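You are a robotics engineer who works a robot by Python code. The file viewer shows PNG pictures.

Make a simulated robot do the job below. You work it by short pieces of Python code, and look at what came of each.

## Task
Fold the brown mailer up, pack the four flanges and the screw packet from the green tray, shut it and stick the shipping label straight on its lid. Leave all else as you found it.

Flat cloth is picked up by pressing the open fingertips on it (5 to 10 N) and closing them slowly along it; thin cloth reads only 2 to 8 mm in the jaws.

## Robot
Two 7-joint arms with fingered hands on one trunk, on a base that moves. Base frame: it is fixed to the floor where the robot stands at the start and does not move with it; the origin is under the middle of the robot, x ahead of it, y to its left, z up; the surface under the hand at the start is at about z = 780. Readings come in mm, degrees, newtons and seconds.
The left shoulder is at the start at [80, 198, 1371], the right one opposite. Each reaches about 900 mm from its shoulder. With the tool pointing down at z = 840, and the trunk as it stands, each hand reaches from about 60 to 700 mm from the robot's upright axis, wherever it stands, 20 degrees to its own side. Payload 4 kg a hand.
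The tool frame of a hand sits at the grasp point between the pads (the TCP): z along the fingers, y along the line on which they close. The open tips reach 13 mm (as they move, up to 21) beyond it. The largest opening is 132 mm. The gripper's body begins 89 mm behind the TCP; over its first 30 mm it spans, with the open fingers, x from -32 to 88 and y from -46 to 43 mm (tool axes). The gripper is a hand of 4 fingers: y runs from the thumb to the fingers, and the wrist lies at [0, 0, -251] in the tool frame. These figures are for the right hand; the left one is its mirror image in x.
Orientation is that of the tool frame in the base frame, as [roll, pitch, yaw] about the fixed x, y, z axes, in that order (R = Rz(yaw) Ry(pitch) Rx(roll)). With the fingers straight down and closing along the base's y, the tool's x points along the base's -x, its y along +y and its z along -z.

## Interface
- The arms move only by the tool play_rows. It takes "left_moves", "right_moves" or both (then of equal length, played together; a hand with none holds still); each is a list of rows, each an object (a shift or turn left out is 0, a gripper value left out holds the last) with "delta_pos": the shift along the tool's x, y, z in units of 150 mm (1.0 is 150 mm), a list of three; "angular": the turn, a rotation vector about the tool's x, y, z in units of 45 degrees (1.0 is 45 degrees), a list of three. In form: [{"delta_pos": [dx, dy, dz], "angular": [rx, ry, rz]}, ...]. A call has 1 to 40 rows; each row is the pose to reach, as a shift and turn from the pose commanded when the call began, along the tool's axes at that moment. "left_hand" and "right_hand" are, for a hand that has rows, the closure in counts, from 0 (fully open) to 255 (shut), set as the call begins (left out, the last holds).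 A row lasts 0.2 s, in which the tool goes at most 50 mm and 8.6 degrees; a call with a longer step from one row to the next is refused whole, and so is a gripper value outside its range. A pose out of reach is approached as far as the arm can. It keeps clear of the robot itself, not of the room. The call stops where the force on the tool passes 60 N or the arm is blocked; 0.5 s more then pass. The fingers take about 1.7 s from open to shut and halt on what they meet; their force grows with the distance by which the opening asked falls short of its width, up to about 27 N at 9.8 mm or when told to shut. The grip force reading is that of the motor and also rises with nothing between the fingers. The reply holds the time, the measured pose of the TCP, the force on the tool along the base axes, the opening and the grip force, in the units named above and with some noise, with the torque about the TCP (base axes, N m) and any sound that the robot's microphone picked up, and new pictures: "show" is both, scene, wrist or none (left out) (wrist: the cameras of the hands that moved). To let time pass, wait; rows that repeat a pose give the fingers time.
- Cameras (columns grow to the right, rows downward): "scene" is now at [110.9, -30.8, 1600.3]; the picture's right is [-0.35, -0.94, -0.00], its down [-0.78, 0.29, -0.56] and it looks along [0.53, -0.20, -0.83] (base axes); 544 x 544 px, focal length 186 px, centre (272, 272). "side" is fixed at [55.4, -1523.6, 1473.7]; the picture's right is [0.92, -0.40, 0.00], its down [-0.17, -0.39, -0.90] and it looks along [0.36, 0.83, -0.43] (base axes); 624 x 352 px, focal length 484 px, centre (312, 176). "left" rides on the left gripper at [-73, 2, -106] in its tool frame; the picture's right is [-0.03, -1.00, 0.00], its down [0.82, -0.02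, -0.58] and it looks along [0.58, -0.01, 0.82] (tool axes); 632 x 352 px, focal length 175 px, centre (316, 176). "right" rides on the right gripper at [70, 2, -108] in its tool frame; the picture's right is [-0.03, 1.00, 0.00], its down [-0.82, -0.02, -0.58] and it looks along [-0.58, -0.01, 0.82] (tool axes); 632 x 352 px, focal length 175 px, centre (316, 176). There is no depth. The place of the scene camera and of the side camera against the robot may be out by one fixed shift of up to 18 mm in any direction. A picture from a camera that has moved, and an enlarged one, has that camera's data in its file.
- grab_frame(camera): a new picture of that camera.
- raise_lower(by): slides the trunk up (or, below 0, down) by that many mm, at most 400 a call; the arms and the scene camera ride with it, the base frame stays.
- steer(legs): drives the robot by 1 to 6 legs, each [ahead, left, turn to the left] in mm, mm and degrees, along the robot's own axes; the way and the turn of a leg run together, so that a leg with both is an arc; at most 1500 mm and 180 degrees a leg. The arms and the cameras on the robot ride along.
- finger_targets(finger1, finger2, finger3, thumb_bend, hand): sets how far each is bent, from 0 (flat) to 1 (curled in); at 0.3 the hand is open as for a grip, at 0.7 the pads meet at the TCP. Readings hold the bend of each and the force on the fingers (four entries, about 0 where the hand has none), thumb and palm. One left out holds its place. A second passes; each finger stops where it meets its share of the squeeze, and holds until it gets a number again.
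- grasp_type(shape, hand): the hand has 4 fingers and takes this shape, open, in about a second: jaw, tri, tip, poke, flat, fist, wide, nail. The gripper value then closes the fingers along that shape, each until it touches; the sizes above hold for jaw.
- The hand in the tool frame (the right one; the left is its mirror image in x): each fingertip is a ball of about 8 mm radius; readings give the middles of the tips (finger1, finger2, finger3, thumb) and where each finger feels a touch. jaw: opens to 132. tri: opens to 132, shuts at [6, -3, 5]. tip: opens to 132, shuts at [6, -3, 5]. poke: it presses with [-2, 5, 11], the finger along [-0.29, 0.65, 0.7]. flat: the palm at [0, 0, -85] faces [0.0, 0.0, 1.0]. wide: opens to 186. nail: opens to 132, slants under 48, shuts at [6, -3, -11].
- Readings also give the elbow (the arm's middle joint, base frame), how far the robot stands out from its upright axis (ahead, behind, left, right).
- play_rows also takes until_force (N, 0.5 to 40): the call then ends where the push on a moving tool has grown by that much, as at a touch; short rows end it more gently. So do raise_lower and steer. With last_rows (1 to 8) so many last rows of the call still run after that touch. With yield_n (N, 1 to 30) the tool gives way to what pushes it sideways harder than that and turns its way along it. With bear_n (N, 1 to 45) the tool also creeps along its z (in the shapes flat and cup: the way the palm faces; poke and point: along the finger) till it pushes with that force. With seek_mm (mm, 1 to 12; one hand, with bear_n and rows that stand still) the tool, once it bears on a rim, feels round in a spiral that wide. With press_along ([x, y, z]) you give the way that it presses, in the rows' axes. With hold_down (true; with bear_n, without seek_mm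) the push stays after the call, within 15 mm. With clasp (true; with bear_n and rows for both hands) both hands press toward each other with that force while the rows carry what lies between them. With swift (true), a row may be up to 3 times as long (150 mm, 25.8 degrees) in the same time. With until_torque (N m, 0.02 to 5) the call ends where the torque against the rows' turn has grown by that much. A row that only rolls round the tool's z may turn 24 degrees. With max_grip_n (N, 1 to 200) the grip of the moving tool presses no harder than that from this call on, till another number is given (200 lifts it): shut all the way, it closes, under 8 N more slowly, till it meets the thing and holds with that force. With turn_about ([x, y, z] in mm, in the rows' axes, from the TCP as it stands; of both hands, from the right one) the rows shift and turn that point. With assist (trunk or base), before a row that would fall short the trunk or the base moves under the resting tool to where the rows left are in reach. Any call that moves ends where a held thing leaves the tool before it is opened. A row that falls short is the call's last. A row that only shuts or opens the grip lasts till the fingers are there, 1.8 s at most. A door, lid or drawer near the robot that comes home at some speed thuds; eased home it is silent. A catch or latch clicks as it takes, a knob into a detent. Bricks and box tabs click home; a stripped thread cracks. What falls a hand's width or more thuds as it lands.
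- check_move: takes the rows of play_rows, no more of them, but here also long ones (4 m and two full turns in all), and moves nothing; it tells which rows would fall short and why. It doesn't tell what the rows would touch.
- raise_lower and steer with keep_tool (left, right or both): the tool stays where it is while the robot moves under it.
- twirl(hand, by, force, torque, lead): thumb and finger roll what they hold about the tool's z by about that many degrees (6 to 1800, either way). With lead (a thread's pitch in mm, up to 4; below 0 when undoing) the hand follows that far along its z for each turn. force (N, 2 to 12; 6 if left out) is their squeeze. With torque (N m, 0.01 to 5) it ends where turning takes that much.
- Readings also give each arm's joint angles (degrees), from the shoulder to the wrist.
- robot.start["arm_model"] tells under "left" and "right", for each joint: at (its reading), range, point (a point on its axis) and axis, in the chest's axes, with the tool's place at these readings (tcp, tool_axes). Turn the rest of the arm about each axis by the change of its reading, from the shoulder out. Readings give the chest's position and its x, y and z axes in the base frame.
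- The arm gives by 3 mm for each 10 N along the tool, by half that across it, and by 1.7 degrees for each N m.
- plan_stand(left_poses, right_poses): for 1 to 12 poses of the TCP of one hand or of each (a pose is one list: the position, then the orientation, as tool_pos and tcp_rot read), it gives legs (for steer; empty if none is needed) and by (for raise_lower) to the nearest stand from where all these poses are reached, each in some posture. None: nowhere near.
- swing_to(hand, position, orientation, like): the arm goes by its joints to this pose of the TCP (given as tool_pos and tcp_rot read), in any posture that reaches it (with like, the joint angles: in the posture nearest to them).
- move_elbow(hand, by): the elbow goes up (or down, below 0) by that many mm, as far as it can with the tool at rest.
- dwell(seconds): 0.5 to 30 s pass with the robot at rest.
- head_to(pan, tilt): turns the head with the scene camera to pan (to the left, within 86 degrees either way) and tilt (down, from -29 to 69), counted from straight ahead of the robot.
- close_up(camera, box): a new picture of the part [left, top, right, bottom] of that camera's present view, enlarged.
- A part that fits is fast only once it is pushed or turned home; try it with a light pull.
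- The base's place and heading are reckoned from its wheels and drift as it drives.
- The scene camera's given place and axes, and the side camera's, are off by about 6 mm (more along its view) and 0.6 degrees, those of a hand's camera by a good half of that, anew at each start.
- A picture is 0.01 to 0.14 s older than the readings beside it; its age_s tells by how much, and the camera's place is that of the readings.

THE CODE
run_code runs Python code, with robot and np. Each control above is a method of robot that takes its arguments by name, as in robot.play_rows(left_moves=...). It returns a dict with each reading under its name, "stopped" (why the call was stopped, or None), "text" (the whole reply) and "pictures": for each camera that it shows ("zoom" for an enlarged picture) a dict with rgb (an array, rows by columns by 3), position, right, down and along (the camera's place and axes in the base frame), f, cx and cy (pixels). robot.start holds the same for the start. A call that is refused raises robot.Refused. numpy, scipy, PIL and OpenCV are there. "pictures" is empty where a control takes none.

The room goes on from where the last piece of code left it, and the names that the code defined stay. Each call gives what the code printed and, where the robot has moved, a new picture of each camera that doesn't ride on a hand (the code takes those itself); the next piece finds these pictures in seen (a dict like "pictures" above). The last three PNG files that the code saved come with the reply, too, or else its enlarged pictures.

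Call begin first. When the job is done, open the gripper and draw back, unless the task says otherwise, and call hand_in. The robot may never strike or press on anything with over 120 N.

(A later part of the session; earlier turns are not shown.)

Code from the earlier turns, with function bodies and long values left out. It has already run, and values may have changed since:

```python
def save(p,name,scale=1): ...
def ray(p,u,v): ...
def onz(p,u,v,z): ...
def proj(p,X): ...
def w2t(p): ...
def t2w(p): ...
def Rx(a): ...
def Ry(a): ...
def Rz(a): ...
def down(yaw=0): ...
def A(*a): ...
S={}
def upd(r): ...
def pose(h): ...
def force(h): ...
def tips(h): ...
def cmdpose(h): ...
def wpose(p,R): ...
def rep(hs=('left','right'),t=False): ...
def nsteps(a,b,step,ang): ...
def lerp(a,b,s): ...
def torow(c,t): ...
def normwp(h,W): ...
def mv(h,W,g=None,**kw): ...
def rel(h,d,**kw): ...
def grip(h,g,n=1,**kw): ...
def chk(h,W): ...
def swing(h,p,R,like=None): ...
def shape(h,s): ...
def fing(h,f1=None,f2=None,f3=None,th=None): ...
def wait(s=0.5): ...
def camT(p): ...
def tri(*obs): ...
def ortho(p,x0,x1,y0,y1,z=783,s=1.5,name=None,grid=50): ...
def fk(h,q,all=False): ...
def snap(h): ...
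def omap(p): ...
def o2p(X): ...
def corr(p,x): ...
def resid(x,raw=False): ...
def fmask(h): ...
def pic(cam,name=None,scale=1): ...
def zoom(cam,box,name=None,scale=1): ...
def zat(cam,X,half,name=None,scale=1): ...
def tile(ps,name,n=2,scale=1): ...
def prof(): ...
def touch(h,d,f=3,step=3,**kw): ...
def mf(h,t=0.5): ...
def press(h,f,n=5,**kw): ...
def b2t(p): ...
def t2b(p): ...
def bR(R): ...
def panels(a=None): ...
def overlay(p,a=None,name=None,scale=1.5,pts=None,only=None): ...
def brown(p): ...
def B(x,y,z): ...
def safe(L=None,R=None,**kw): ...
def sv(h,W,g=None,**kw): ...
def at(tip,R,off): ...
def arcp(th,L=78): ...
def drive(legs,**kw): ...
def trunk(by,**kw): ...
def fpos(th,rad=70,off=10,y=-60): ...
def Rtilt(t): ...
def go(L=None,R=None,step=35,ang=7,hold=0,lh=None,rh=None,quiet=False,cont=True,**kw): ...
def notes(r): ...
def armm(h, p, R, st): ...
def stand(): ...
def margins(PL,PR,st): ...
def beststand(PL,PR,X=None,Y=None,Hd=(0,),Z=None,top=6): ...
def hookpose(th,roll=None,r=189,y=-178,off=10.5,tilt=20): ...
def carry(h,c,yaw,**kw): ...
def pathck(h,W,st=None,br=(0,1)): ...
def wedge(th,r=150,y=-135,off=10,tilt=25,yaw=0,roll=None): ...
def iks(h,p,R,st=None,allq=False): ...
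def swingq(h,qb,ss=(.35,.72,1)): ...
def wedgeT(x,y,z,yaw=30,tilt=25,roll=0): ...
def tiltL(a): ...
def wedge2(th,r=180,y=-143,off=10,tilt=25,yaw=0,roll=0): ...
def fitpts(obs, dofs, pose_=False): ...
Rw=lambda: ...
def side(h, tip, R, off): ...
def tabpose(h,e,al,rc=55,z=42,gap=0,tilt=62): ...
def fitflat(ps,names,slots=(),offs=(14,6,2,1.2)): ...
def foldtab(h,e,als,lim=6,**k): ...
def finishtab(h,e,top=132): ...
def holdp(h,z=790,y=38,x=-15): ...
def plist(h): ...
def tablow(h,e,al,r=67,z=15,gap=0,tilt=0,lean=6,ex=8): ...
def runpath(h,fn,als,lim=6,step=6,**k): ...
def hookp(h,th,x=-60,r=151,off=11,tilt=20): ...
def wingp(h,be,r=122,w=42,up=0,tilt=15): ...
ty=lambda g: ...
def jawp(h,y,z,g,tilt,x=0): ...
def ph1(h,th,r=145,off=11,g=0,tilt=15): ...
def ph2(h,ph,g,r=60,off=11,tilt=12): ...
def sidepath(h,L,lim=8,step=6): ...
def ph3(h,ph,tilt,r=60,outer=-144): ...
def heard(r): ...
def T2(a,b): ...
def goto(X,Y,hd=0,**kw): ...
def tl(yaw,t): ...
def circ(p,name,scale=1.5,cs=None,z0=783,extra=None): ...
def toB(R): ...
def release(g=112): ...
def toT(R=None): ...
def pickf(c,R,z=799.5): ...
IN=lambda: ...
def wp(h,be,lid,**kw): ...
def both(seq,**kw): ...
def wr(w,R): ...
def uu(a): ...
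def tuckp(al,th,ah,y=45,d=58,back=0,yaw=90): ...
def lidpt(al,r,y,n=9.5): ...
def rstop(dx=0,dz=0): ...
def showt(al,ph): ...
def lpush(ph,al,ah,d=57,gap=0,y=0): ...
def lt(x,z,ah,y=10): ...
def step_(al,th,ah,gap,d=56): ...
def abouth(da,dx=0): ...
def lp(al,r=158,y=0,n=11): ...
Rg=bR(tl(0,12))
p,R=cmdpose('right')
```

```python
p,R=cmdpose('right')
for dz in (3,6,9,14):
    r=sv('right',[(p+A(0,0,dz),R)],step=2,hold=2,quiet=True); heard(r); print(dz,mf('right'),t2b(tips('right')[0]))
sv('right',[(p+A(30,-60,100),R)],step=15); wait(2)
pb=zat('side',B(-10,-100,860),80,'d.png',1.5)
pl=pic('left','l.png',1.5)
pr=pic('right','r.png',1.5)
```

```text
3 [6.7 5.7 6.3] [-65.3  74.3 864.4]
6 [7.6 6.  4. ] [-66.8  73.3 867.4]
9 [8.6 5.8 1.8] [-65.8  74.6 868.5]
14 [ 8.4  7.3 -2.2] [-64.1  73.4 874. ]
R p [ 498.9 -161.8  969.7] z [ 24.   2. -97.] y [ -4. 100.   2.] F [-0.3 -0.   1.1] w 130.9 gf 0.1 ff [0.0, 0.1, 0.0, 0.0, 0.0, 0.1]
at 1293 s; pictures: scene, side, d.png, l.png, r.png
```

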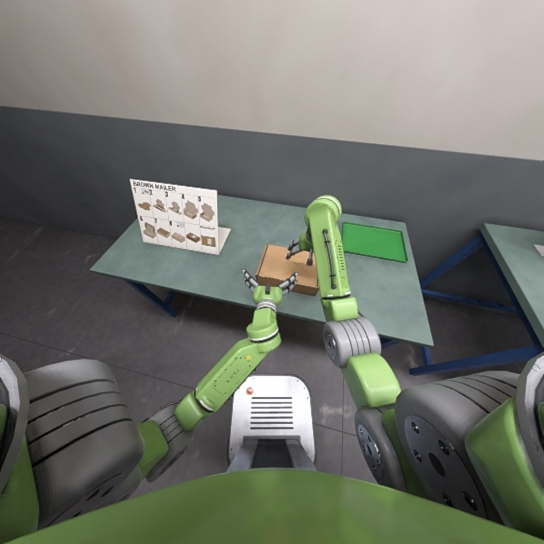

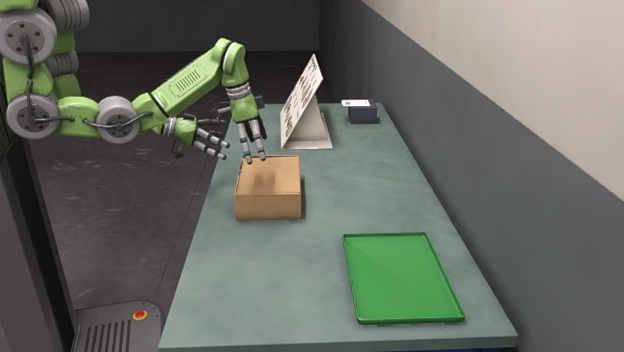

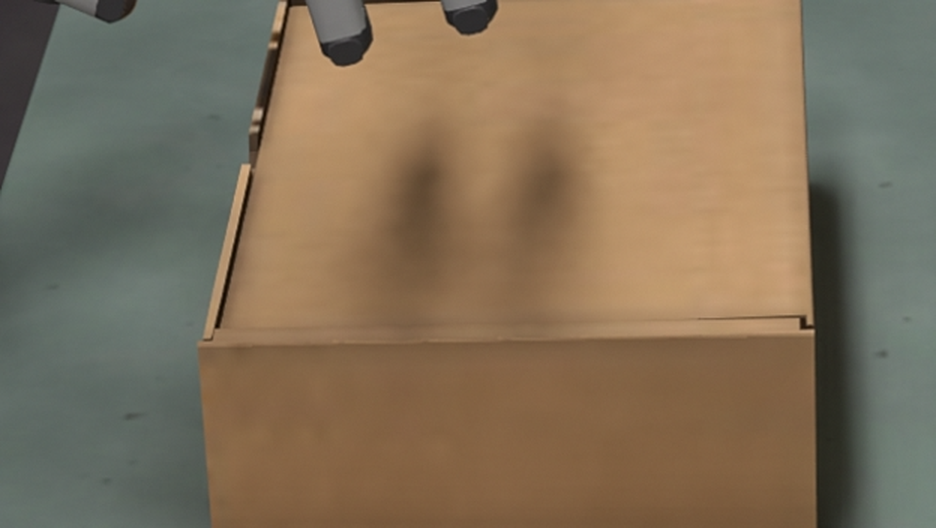

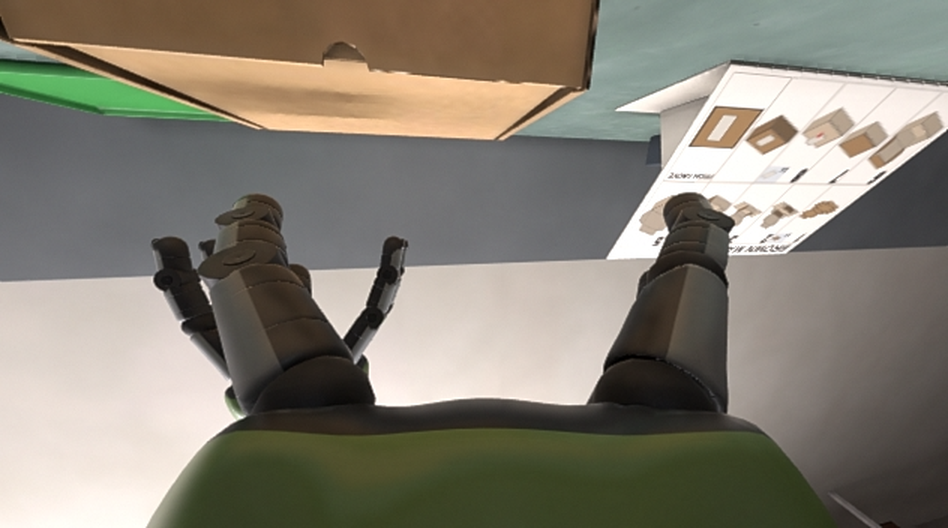

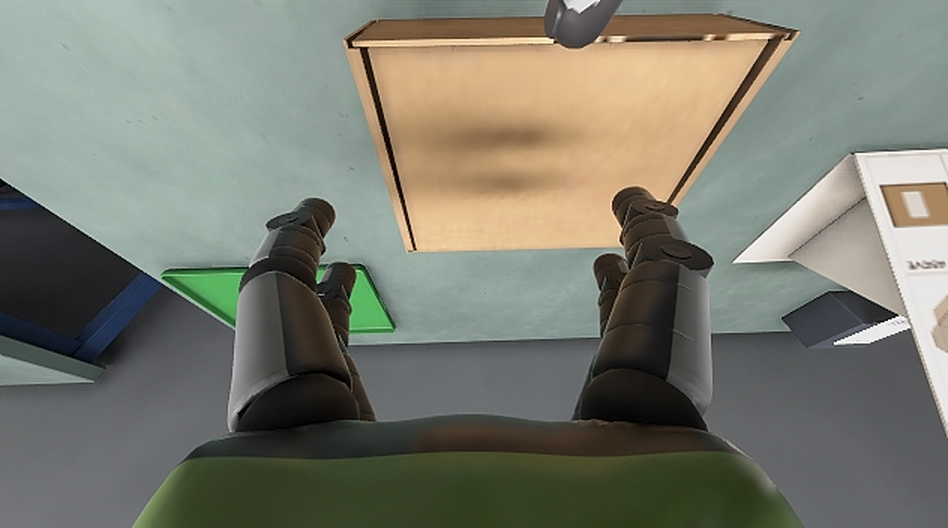

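```python
print(S['left_bend'],S['left_fingertips'])
p,R=cmdpose('right'); sv('right',[(A(520,-330,980),tl(0,10))],step=25)
p,R=cmdpose('left')
sv('left',[(p+A(-10,60,30),R),(A(400,150,1000),tl(190,-30))],step=25)
shape('left','jaw')
print(S['left_joint angles'],pose('left'))
pb=zat('side',A(930,470,850),70,'d.png',2)
ps=zat('scene',B(0,0,860),170,'s.png',1.5)
```

```text
[0.1, 0.1, 0.09, 0.16] [[-18.0, 94.6, -6.1], [18.6, 93.6, -5.6], [17.8, -95.4, -6.6], [-22.4, -90.9, -4.5]]
R p [ 521.2 -331.2  979.5] z [ 17.  -0. -98.] y [ -0. 100.  -0.] F [-0.5  0.4  0.3] w 130.9 gf 0.0 ff [0.0, 0.0, 0.0, 0.0, 0.1, 0.1]
L p [401.2 152.  999.4] z [ 49.   8. -87.] y [ 17. -99.   0.] F [-0.7  0.6 -0.8] w 171.0 gf 0.0 ff [0.0, 0.1, 0.0, 0.0, 0.1, 0.0]
[0.5, -21.6, 66.1, 85.8, 46.4, -124.6, -50.3] (array([401. , 151.8, 999.6]), array([[ 0.9,  0.2,  0.5],
       [ 0.1, -1. ,  0.1],
       [ 0.5,  0. , -0.9]]))
at 1300 s; pictures: scene, side, d.png, s.png
```

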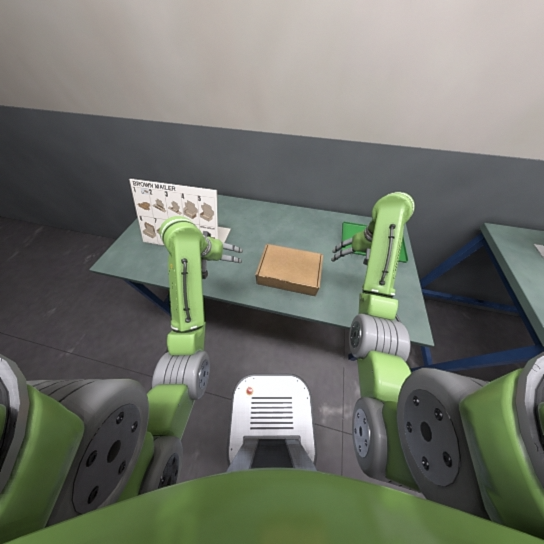

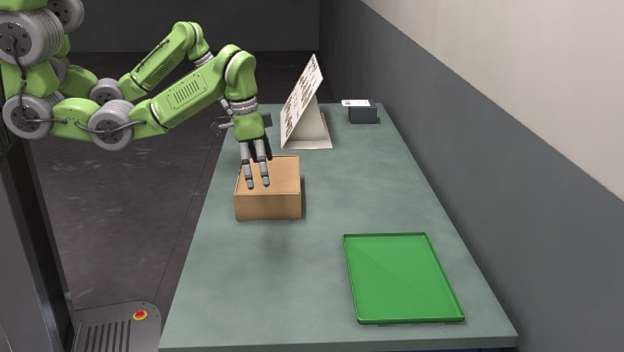

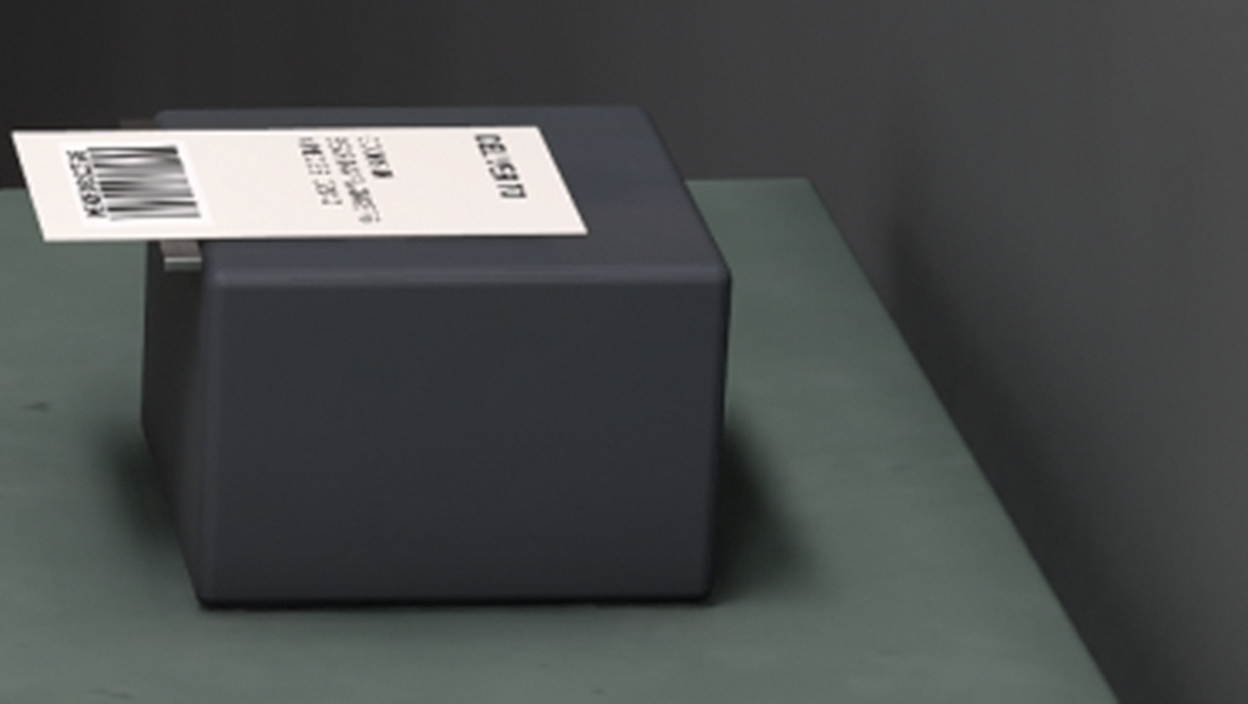

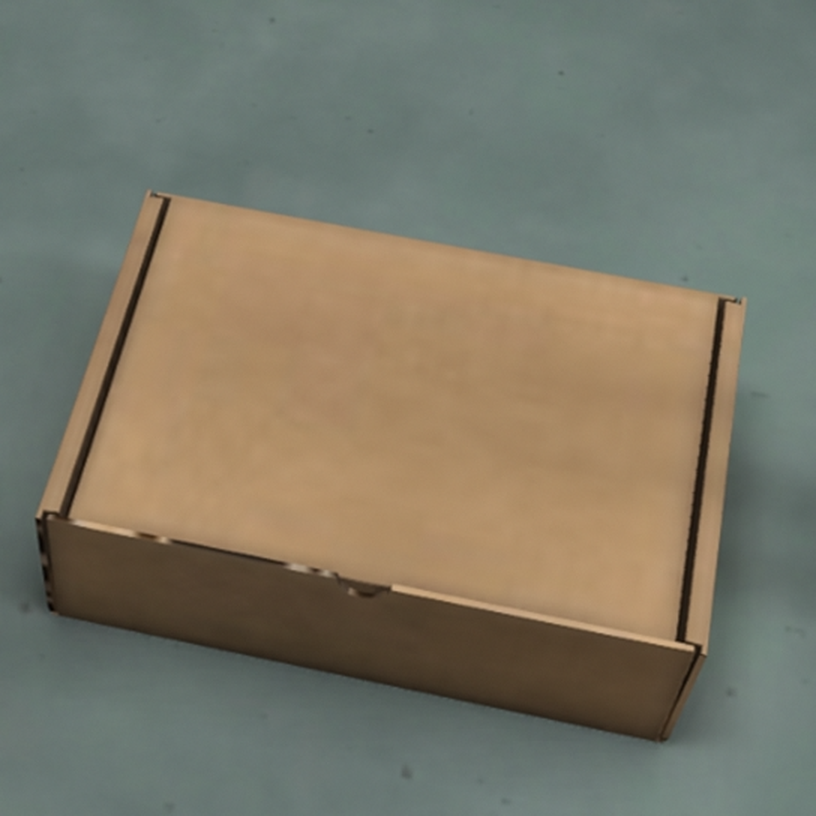

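```python
s=2
d0=[onz(pb,u/s,v/s,780) for u,v in ((200,607),(712,603),(143,425))]; print('disp bottom',d0)
for z in (855,860,865):
    print(z,'top',[onz(pb,u/s,v/s,z) for u,v in ((210,272),(730,268),(155,110),(637,106))])
    print(z,'label',[onz(pb,u/s,v/s,z) for u,v in ((12,132),(537,126),(587,232),(44,241))])
p2=zat('side',A(750,450,900),220,'d.png',1.8)
p=pic('side')
print('table left end',onz(p,380,103,780),onz(p,237,104,780))
ps=zat('scene',A(650,500,900),420,'s.png',1.5)
```

```text
disp bottom [array([852. , 517.1, 780. ]), array([960. , 514.2, 780. ]), array([854. , 634.6, 780. ])]
855 top [array([850.7, 511.9, 855. ]), array([958.4, 509.3, 855. ]), array([852.9, 624.7, 855. ]), array([957.8, 622.5, 855. ])]
855 label [array([820.2, 610.3, 855. ]), array([933.9, 609.1, 855. ]), array([932.7, 534.7, 855. ]), array([818.7, 534.2, 855. ])]
860 top [array([848.6, 496.6, 860. ]), array([955.4, 494. , 860. ]), array([850.8, 608.5, 860. ]), array([954.8, 606.3, 860. ])]
860 label [array([818.3, 594.2, 860. ]), array([931.1, 593. , 860. ]), array([929.9, 519.2, 860. ]), array([816.9, 518.7, 860. ])]
865 top [array([846.4, 481.2, 865. ]), array([952.4, 478.6, 865. ]), array([848.6, 592.2, 865. ]), array([951.9, 590.1, 865. ])]
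865 label [array([816.5, 578. , 865. ]), array([928.3, 576.9, 865. ]), array([927.2, 503.7, 865. ]), array([815. , 503.2, 865. ])]
table left end [1027.6  804.2  780. ] [346.8 821.9 780. ]
at 1300 s; pictures: d.png, s.png
```

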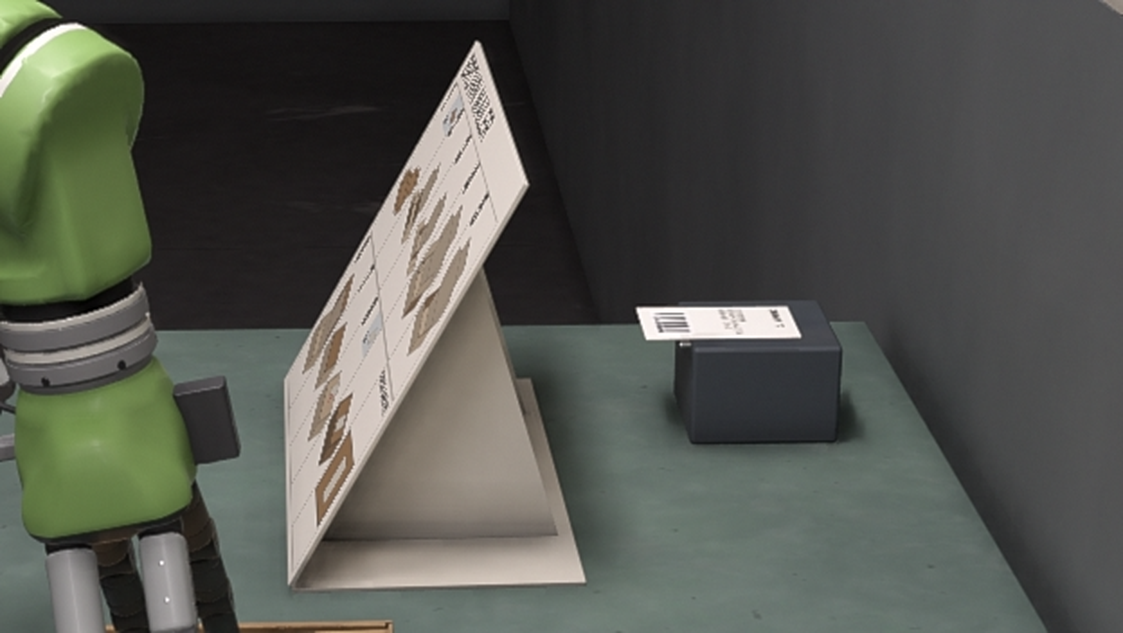

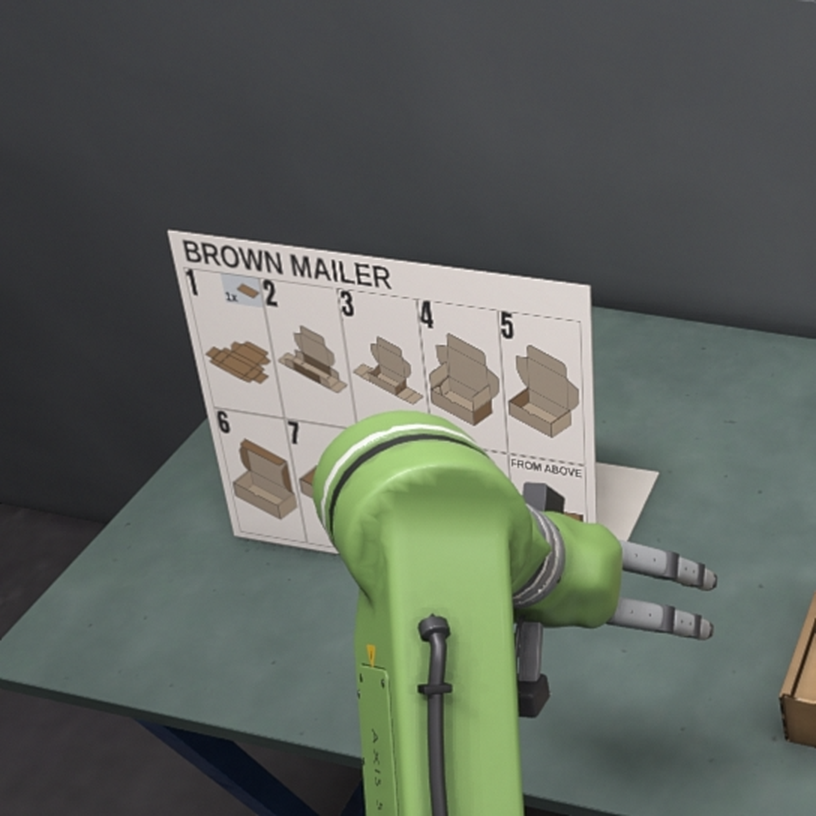

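```python
sv('right',[(A(430,-480,980),down(-10)),(A(260,-660,980),down(-45))],step=30,g=200)
sv('left',[(A(360,250,1000),down(200))],step=30,g=170)
r=upd(robot.head_to(pan=55,tilt=35)); wait(.5)
p=pic('scene','s.png',1.8)
```

```text
R p [ 260.  -660.6  978.4] z [   0.    1. -100.] y [71. 71.  1.] F [ 0.  -0.4  0. ] w 28.5 gf 0.0 ff [0.0, 0.1, 0.0, 0.1, 0.0, 0.0]
L p [362.5 249.8 999.2] z [   0.   -0. -100.] y [ 34. -94.   0.] F [ 0.6 -0.6  0.6] w 50.7 gf 0.1 ff [0.0, 0.0, 0.0, 0.0, 0.0, 0.0]
at 1307 s; pictures: scene, side, s.png
```

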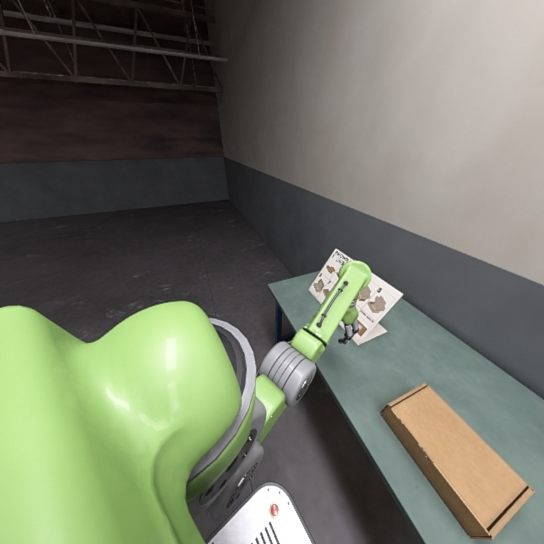

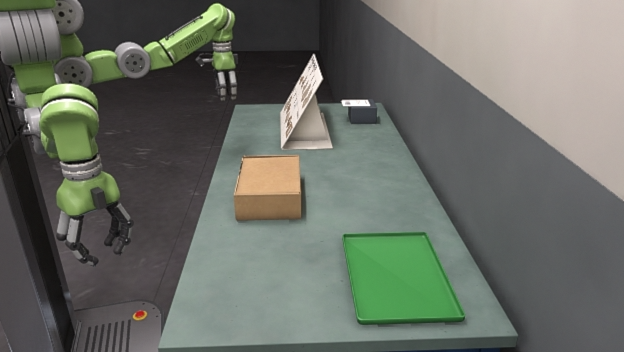

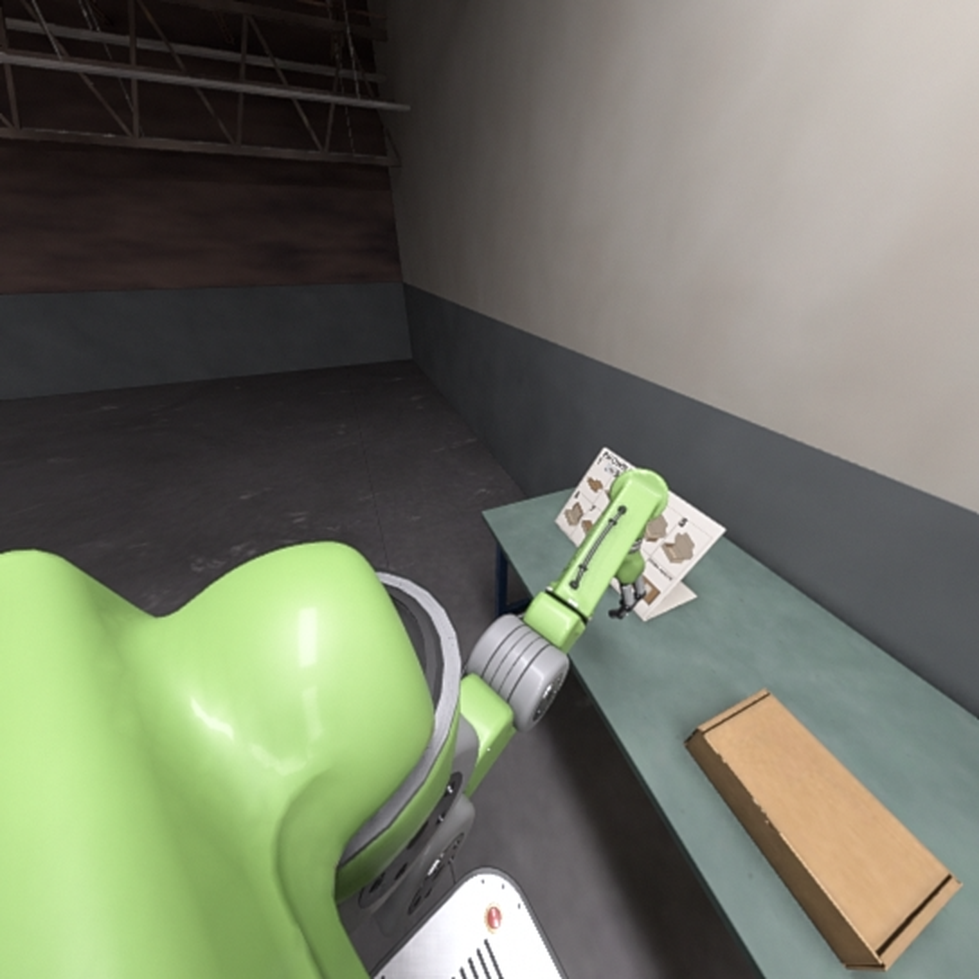

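```python
r=upd(robot.head_to(pan=0,tilt=45))
goto(-120,-166,0); goto(-120,270,0)
ps=zat('scene',A(595,275,850),75,'s.png',1.8)
p2=zat('scene',A(620,450,900),330,'s2.png',1.8)
```

```text
robot [-123.5 -159.2] -20.4
robot [-125.7  267. ] -19.8
at 1315 s; pictures: scene, side, s.png, s2.png
```

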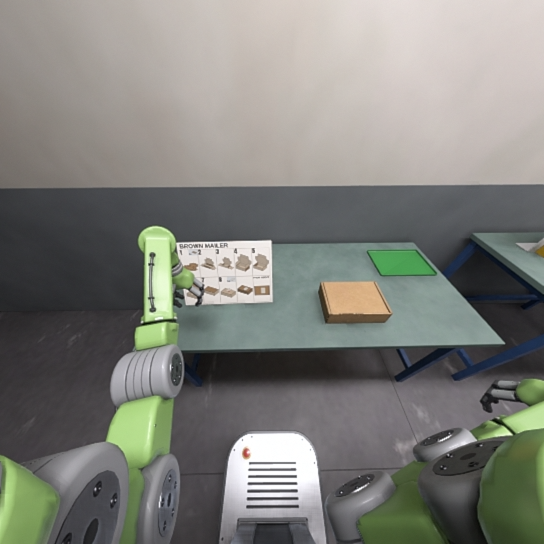

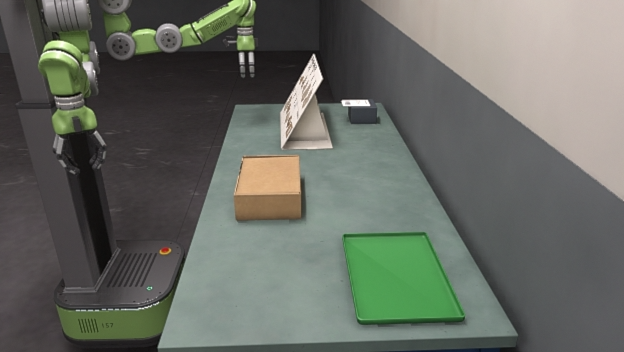

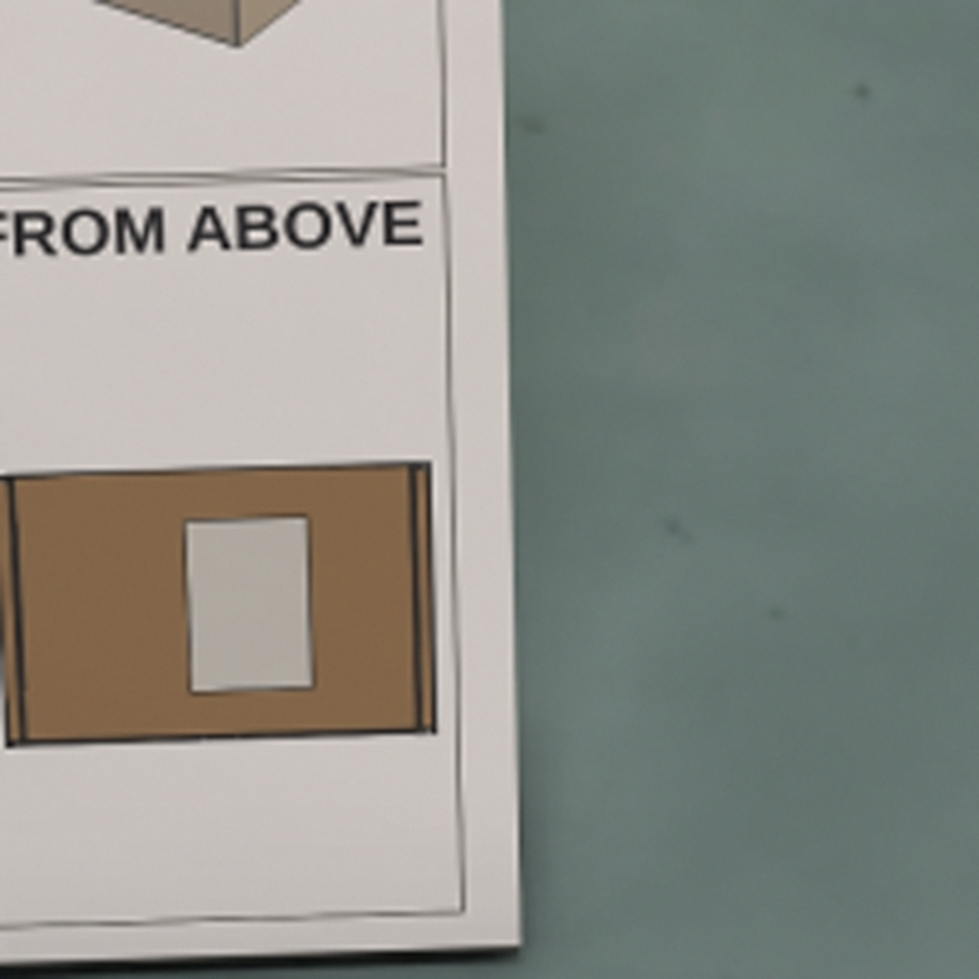

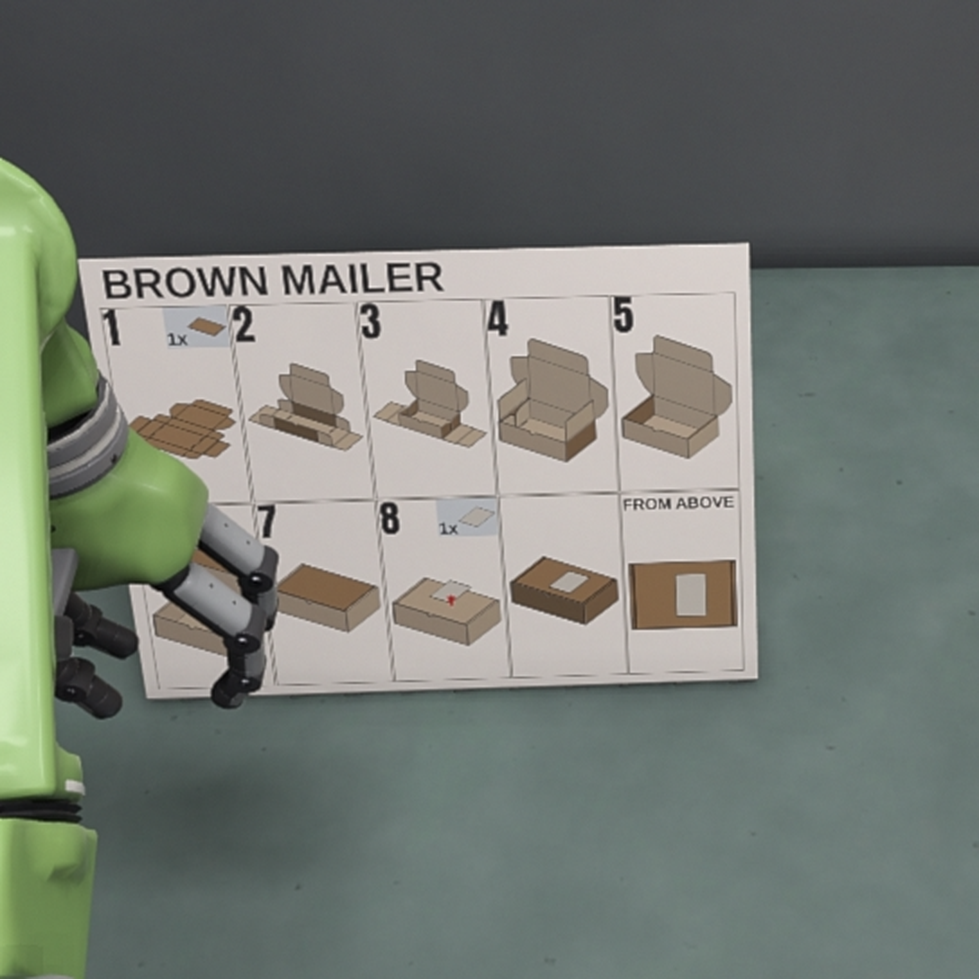

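```python
goto(-120,1450,0); goto(-120,1450,-90); goto(480,1450,-90)
print(stand(),pose('left')[0],pose('right')[0],S['stands out'])
r=upd(robot.head_to(pan=10,tilt=45)); wait(.5)
p2=zat('scene',A(750,700,850),520,'s2.png',1.8)
```

```text
robot [-106.7 1445.9] -19.9
robot [-114.1 1456.1] -110.8
robot [ 478.3 1457.6] -110.2
[ 475.5 1454.8  -89.8 1299.3] [774.6 927.6 999.7] [ -84.3 1248.8  979.6] [591.0, 275.0, 363.0, 616.0]
at 1333 s; pictures: scene, side, s2.png
```

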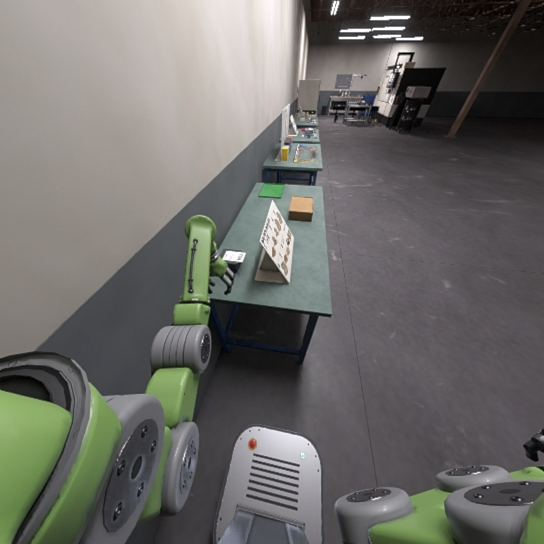

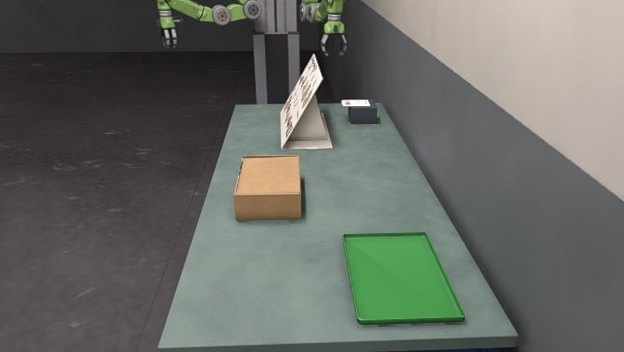

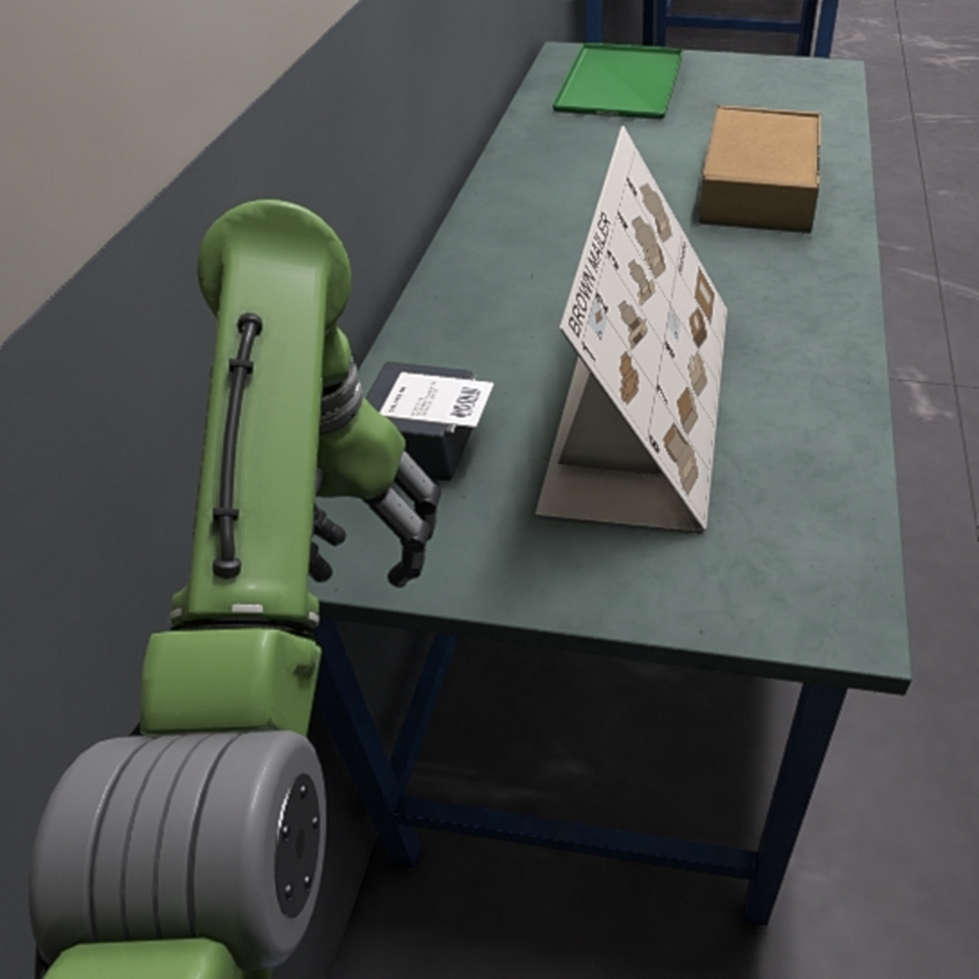

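```python
s=1.8
print('wall',[onz(p2,u/s,v/s,0) for u,v in ((330,979),(378,825))])
print('table',[onz(p2,u/s,v/s,780) for u,v in ((910,680),(330,602),(545,42))])
print('board base',[onz(p2,u/s,v/s,781) for u,v in ((536,515),(706,530))],'top',onz(p2,560/s,330/s,1020))
print('label',[onz(p2,u/s,v/s,855) for u,v in ((400,372),(493,382),(474,426),(378,414))])
def lab(P,yaw=-90,pitch=8,cam=1,off=(18,0,5)):
    # left hand, closing vertically; cam=1: camera on the hand's left
    return at(P,Rz(yaw)@Ry(-(90-pitch))@down(90*cam),off)
for st in ([560,1330,-90,1300],[600,1300,-90,1300],[600,1350,-90,1300]):
    print(st); pathck('left',[lab(A(830,700,855),off=(-18,0,5)),lab(A(830,590,855),off=(-18,0,5)),lab(A(820,590,920),off=(-18,0,5))],st=A(*st),br=(1,))
print(lab(A(830,590,855))[1])
```

```text
wall [array([1014.1,  987.6,   -0. ]), array([1028.7,  744.5,    0. ])]
table [array([304.4, 810. , 780. ]), array([894.3, 821.9, 780. ]), array([1036.4, -717.5,  780. ])]
board base [array([712.5, 666.5, 781. ]), array([520.3, 654.7, 781. ])] top [ 679.9  635.4 1020. ]
label [array([908.3, 534.8, 855. ]), array([793.1, 533. , 855. ]), array([792.9, 611.6, 855. ]), array([906.9, 611.5, 855. ])]
[560, 1330, -90, 1300]
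[812. 705. 856.]   11 [ 10 -33  70  29 152 -22  36]
[812. 595. 856.]    7 [  7  -1  45  23 156 -18  31]
[802. 595. 921.]    4 [  6 -11  75   6 157 -15  29]
[600, 1300, -90, 1300]
[812. 705. 856.]    0 [  3 -34  50  59 163 -10  22]
[812. 595. 856.]   -2 [  2  -6  33  49 163  -7  20]
[802. 595. 921.]   -4 [  1 -12  39  61   6  -7 177]
[600, 1350, -90, 1300]
[812. 705. 856.]   -1 [  2 -24  49  49 166 -10  19]
[812. 595. 856.]   -2 [  2  13  13  51 165  -7  18]
[802. 595. 921.]   -5 [  0   1  33  52   7  -5 175]
[[-1.   0.   0. ]
 [-0.   0.1 -1. ]
 [-0.  -1.  -0.1]]
at 1333 s; pictures: none, as the robot has not moved
```

```python
for st in ([440,1250,-90,1300],[400,1220,-80,1300],[400,1200,-70,1320],[450,1230,-90,1380],[380,1180,-90,1300]):
    print(st); pathck('left',[lab(A(805,690,855),off=(-18,0,5)),lab(A(805,590,855),off=(-18,0,5)),lab(A(790,590,930),off=(-18,0,5)),lab(A(790,760,930),off=(-18,0,5))],st=A(*st),br=(1,))
print(S['left_joint angles'])
```

```text
[440, 1250, -90, 1300]
[787. 695. 856.]   18 [ 33 -42  76  30 125 -42  67]
[787. 595. 856.]   21 [ 24 -17  59  26 125 -32  65]
[772. 595. 931.]   18 [ 22 -15  34  73  72 -28 121]
[772. 765. 931.]   -5 [ 40 -70  88  54 111 -47  84]
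[400, 1220, -80, 1300]
[787. 695. 856.]   22 [ 27 -36  71  31 120 -45  73]
[787. 595. 856.]   24 [ 18 -11  50  30 119 -34  72]
[772. 595. 931.]   21 [ 16 -14  40  64  80 -31 114]
[772. 765. 931.]    0 [ 35 -64  86  52 108 -52  89]
[400, 1200, -70, 1320]
[787. 695. 856.]   24 [ 15 -29  64  29 124 -44  68]
[787. 595. 856.]   23 [  6  -3  43  26 127 -35  63]
[772. 595. 931.]   19 [  4 -18  70  23 113 -29  77]
[772. 765. 931.]    6 [ 21 -58  83  47 111 -48  84]
[450, 1230, -90, 1380]
[787. 695. 856.]   21 [ 34 -30  56  28 137 -48  55]
[787. 595. 856.]   19 [ 24  -6  38  23 144 -40  47]
[772. 595. 931.]   20 [ 22 -24  65  26 131 -30  58]
[772. 765. 931.]    2 [ 42 -64  91  26 130 -55  62]
[380, 1180, -90, 1300]
[787. 695. 856.]   15 [ 53 -44  76  32 117 -62  80]
[787. 595. 856.]   31 [ 39 -24  58  35 114 -46  80]
[772. 595. 931.]   21 [ 37 -36  69  48  98 -42  98]
[772. 765. 931.]   -6 [ 66 -71  93  48 112 -76  93]
[12.4, -0.2, 83.6, 33.1, 68.3, -157.2, -28.9]
at 1333 s; pictures: none, as the robot has not moved
```

```python
h='left'
P1=lab(A(760,930,930),yaw=-100,off=(-18,0,5))
p,R=cmdpose(h)
W=[(A(775,920,980),tl(90,-30)),(A(765,920,950),lerp((p,tl(90,-30)),P1,.55)[1]),P1]
pathck(h,W,br=(1,))
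sv(h,W,step=25,g=190)
print(S['left_joint angles'])
goto(410,1250,-80)
print(stand(),pose(h),S['stands out'])
pl=pic('left','l.png',1.5)
ps=zat('scene',A(850,575,855),110,'s.png',1.5)
```

```text
[775. 920. 980.]   23 [  17  -25   72   78   48 -117  -65]
[765. 920. 950.]    6 [  16  -27   26  115   27  -63 -138]
[743. 938. 931.]    0 [ 30 -65  86  53 109 -46  87]
Traceback (most recent call last):
  File "code168", line 6, in <module>
    sv(h,W,step=25,g=190)
    ~~^^^^^^^^^^^^^^^^^^^
  File "code21", line 13, in sv
    def sv(h,W,g=None,**kw): return safe(L=W,lh=g,**kw) if h=='left' else safe(R=W,rh=g,**kw)
                                    ~~~~^^^^^^^^^^^^^^^
  File "code21", line 9, in safe
    if not t.startswith('every row is in reach'): raise RuntimeError('check: '+t)
                                                  ^^^^^^^^^^^^^^^^^^^^^^^^^^^^^^^
RuntimeError: check: left hand would fall short: row 3 (row 3: joint 7 at its end (1 is at the shoulder); short by 21.0 mm and 30.0 degrees; another posture of the arm reaches the last pose; with assist the robot looks for a place from which the rows are in reach)
left fingertips at the last pose, as now bent (base frame): [[1041.0, 610.0, 901.0], [1010.0, 628.0, 900.0], [1006.0, 621.0, 959.0], [1037.0, 602.0, 959.0]]
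at 1333 s; pictures: scene, side
```

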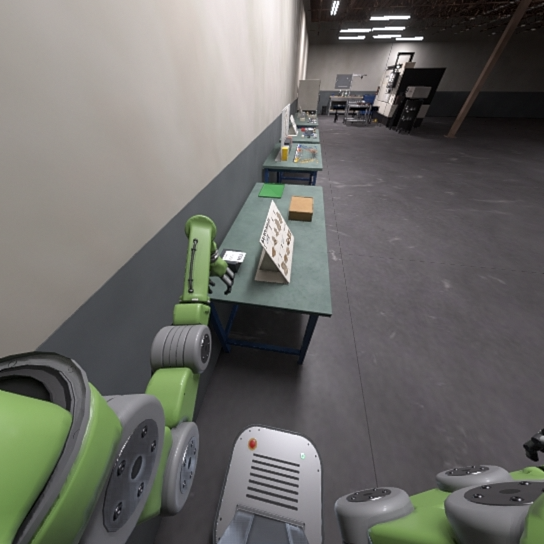

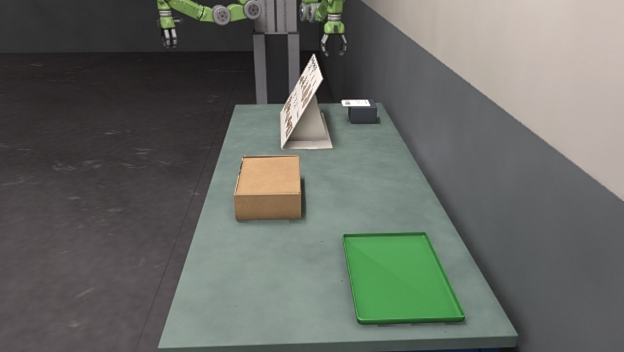

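```python
def lab(P,yaw=-90,pitch=8,roll=0): return at(P,Rz(yaw)@Ry(-(90-pitch))@down(-90)@Rz(roll),(18,0,5))
P1=lab(A(790,880,935),yaw=-100)
W=[(A(775,910,985),tl(135,-30)),lab(A(790,890,960),yaw=-100,pitch=35,roll=0),P1]
W[1]=(W[1][0],lerp(W[0],P1,.5)[1])
pathck(h,W,br=(1,)); print(P1[1])
sv(h,W,step=25,g=190)
print(S['left_joint angles'])
goto(410,1290,-80)
print(stand(),pose(h),S['stands out'])
pl=pic('left','l.png',1.5)
ps=zat('scene',A(850,575,855),110,'s.png',1.5)
```

```text
[775. 910. 985.]   20 [   2  -20   74   68   22 -122  -12]
[773. 897. 963.]   21 [ 19 -21  41 102  43 -90 -20]
[773. 888. 936.]   12 [ 30 -50  83  45 104 -46 -87]
[[ 1.  -0.  -0.2]
 [-0.2 -0.1 -1. ]
 [-0.   1.  -0.1]]
L p [774.3 888.6 935.6] z [-18. -97. -14.] y [ -2. -14.  99.] F [-1.  -0.5  0.4] w 34.0 gf 0.1 ff [0.0, 0.0, 0.0, 0.0, 0.0, 0.0]
[30.5, -29.1, 37.2, 84.7, 87.8, -49.4, -63.8]
robot [ 428.2 1288.8] -99.9
[ 425.7 1283.6  -79.5 1299.3] (array([820.6, 777.8, 935.3]), array([[ 1. ,  0. , -0. ],
       [-0. , -0.1, -1. ],
       [-0. ,  1. , -0.1]])) [596.0, 275.0, 400.0, 617.0]
at 1340 s; pictures: scene, side, l.png, s.png
```

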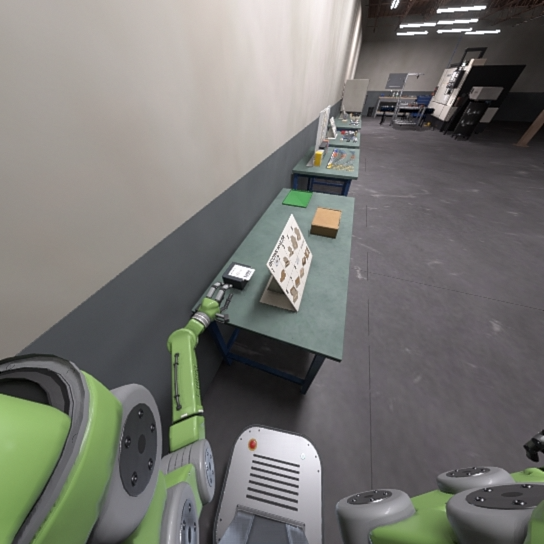

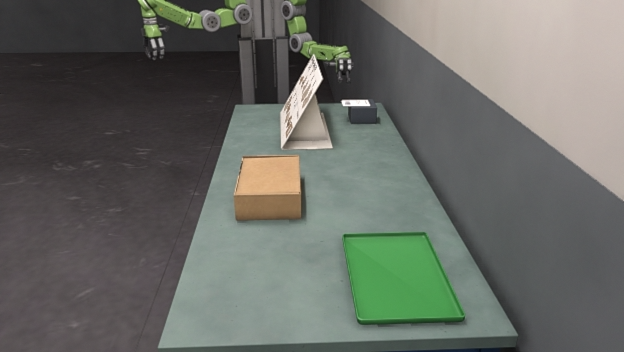

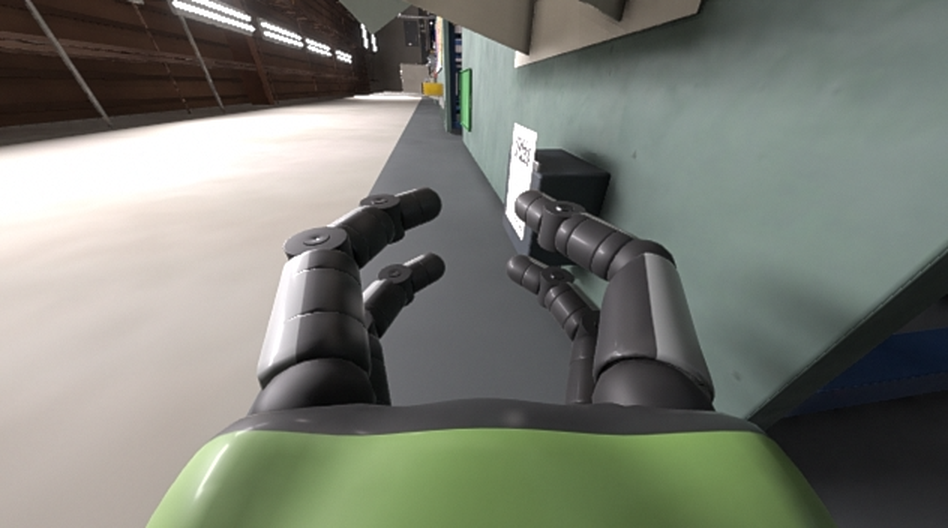

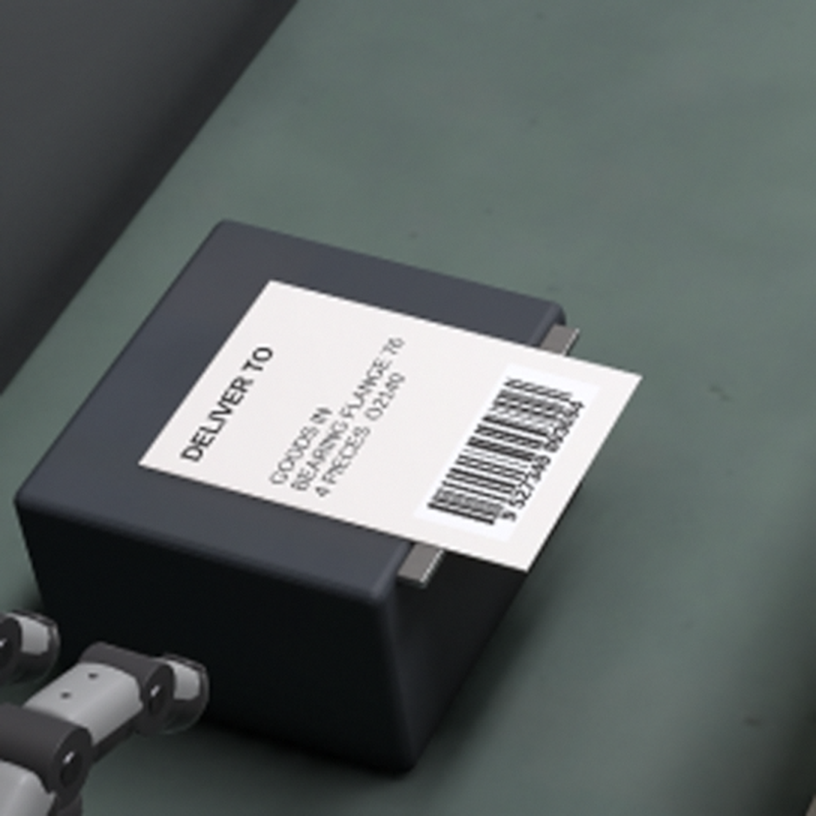

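```python
s=1.5
LC=[onz(ps,u/s,v/s,855) for u,v in ((641,376),(527,571),(139,464),(270,281))]; print(LC)
print('bar',[onz(ps,u/s,v/s,854) for u,v in ((426,581),(400,575),(580,329))],'disp bottom',onz(ps,412/s,772/s,780))
sv(h,[lab(A(790,720,900))],step=15); wait(.5)
pl=zat('left',A(820,575,850),70); overlay(pl,name='l.png',only=['none'],pts=LC,scale=2)
ps=zat('scene',A(830,600,855),110); overlay(ps,name='s.png',only=['none'],pts=LC+list(tips(h)),scale=1.5)
```

```text
[array([796. , 540.2, 855. ]), array([794.4, 616.6, 855. ]), array([909.1, 617.9, 855. ]), array([910.2, 541.8, 855. ])]
bar [array([818.1, 628.2, 854. ]), array([825.4, 628.7, 854. ]), array([820.1, 528.1, 854. ])] disp bottom [827.4 636.3 780. ]
L p [772.9 726.3 900. ] z [ -0. -99. -14.] y [  0. -14.  99.] F [-0.1  0.4  0. ] w 34.0 gf 0.1 ff [0.1, 0.0, 0.1, 0.0, 0.0, 0.0]
at 1342 s; pictures: scene, side, l.png, s.png
```

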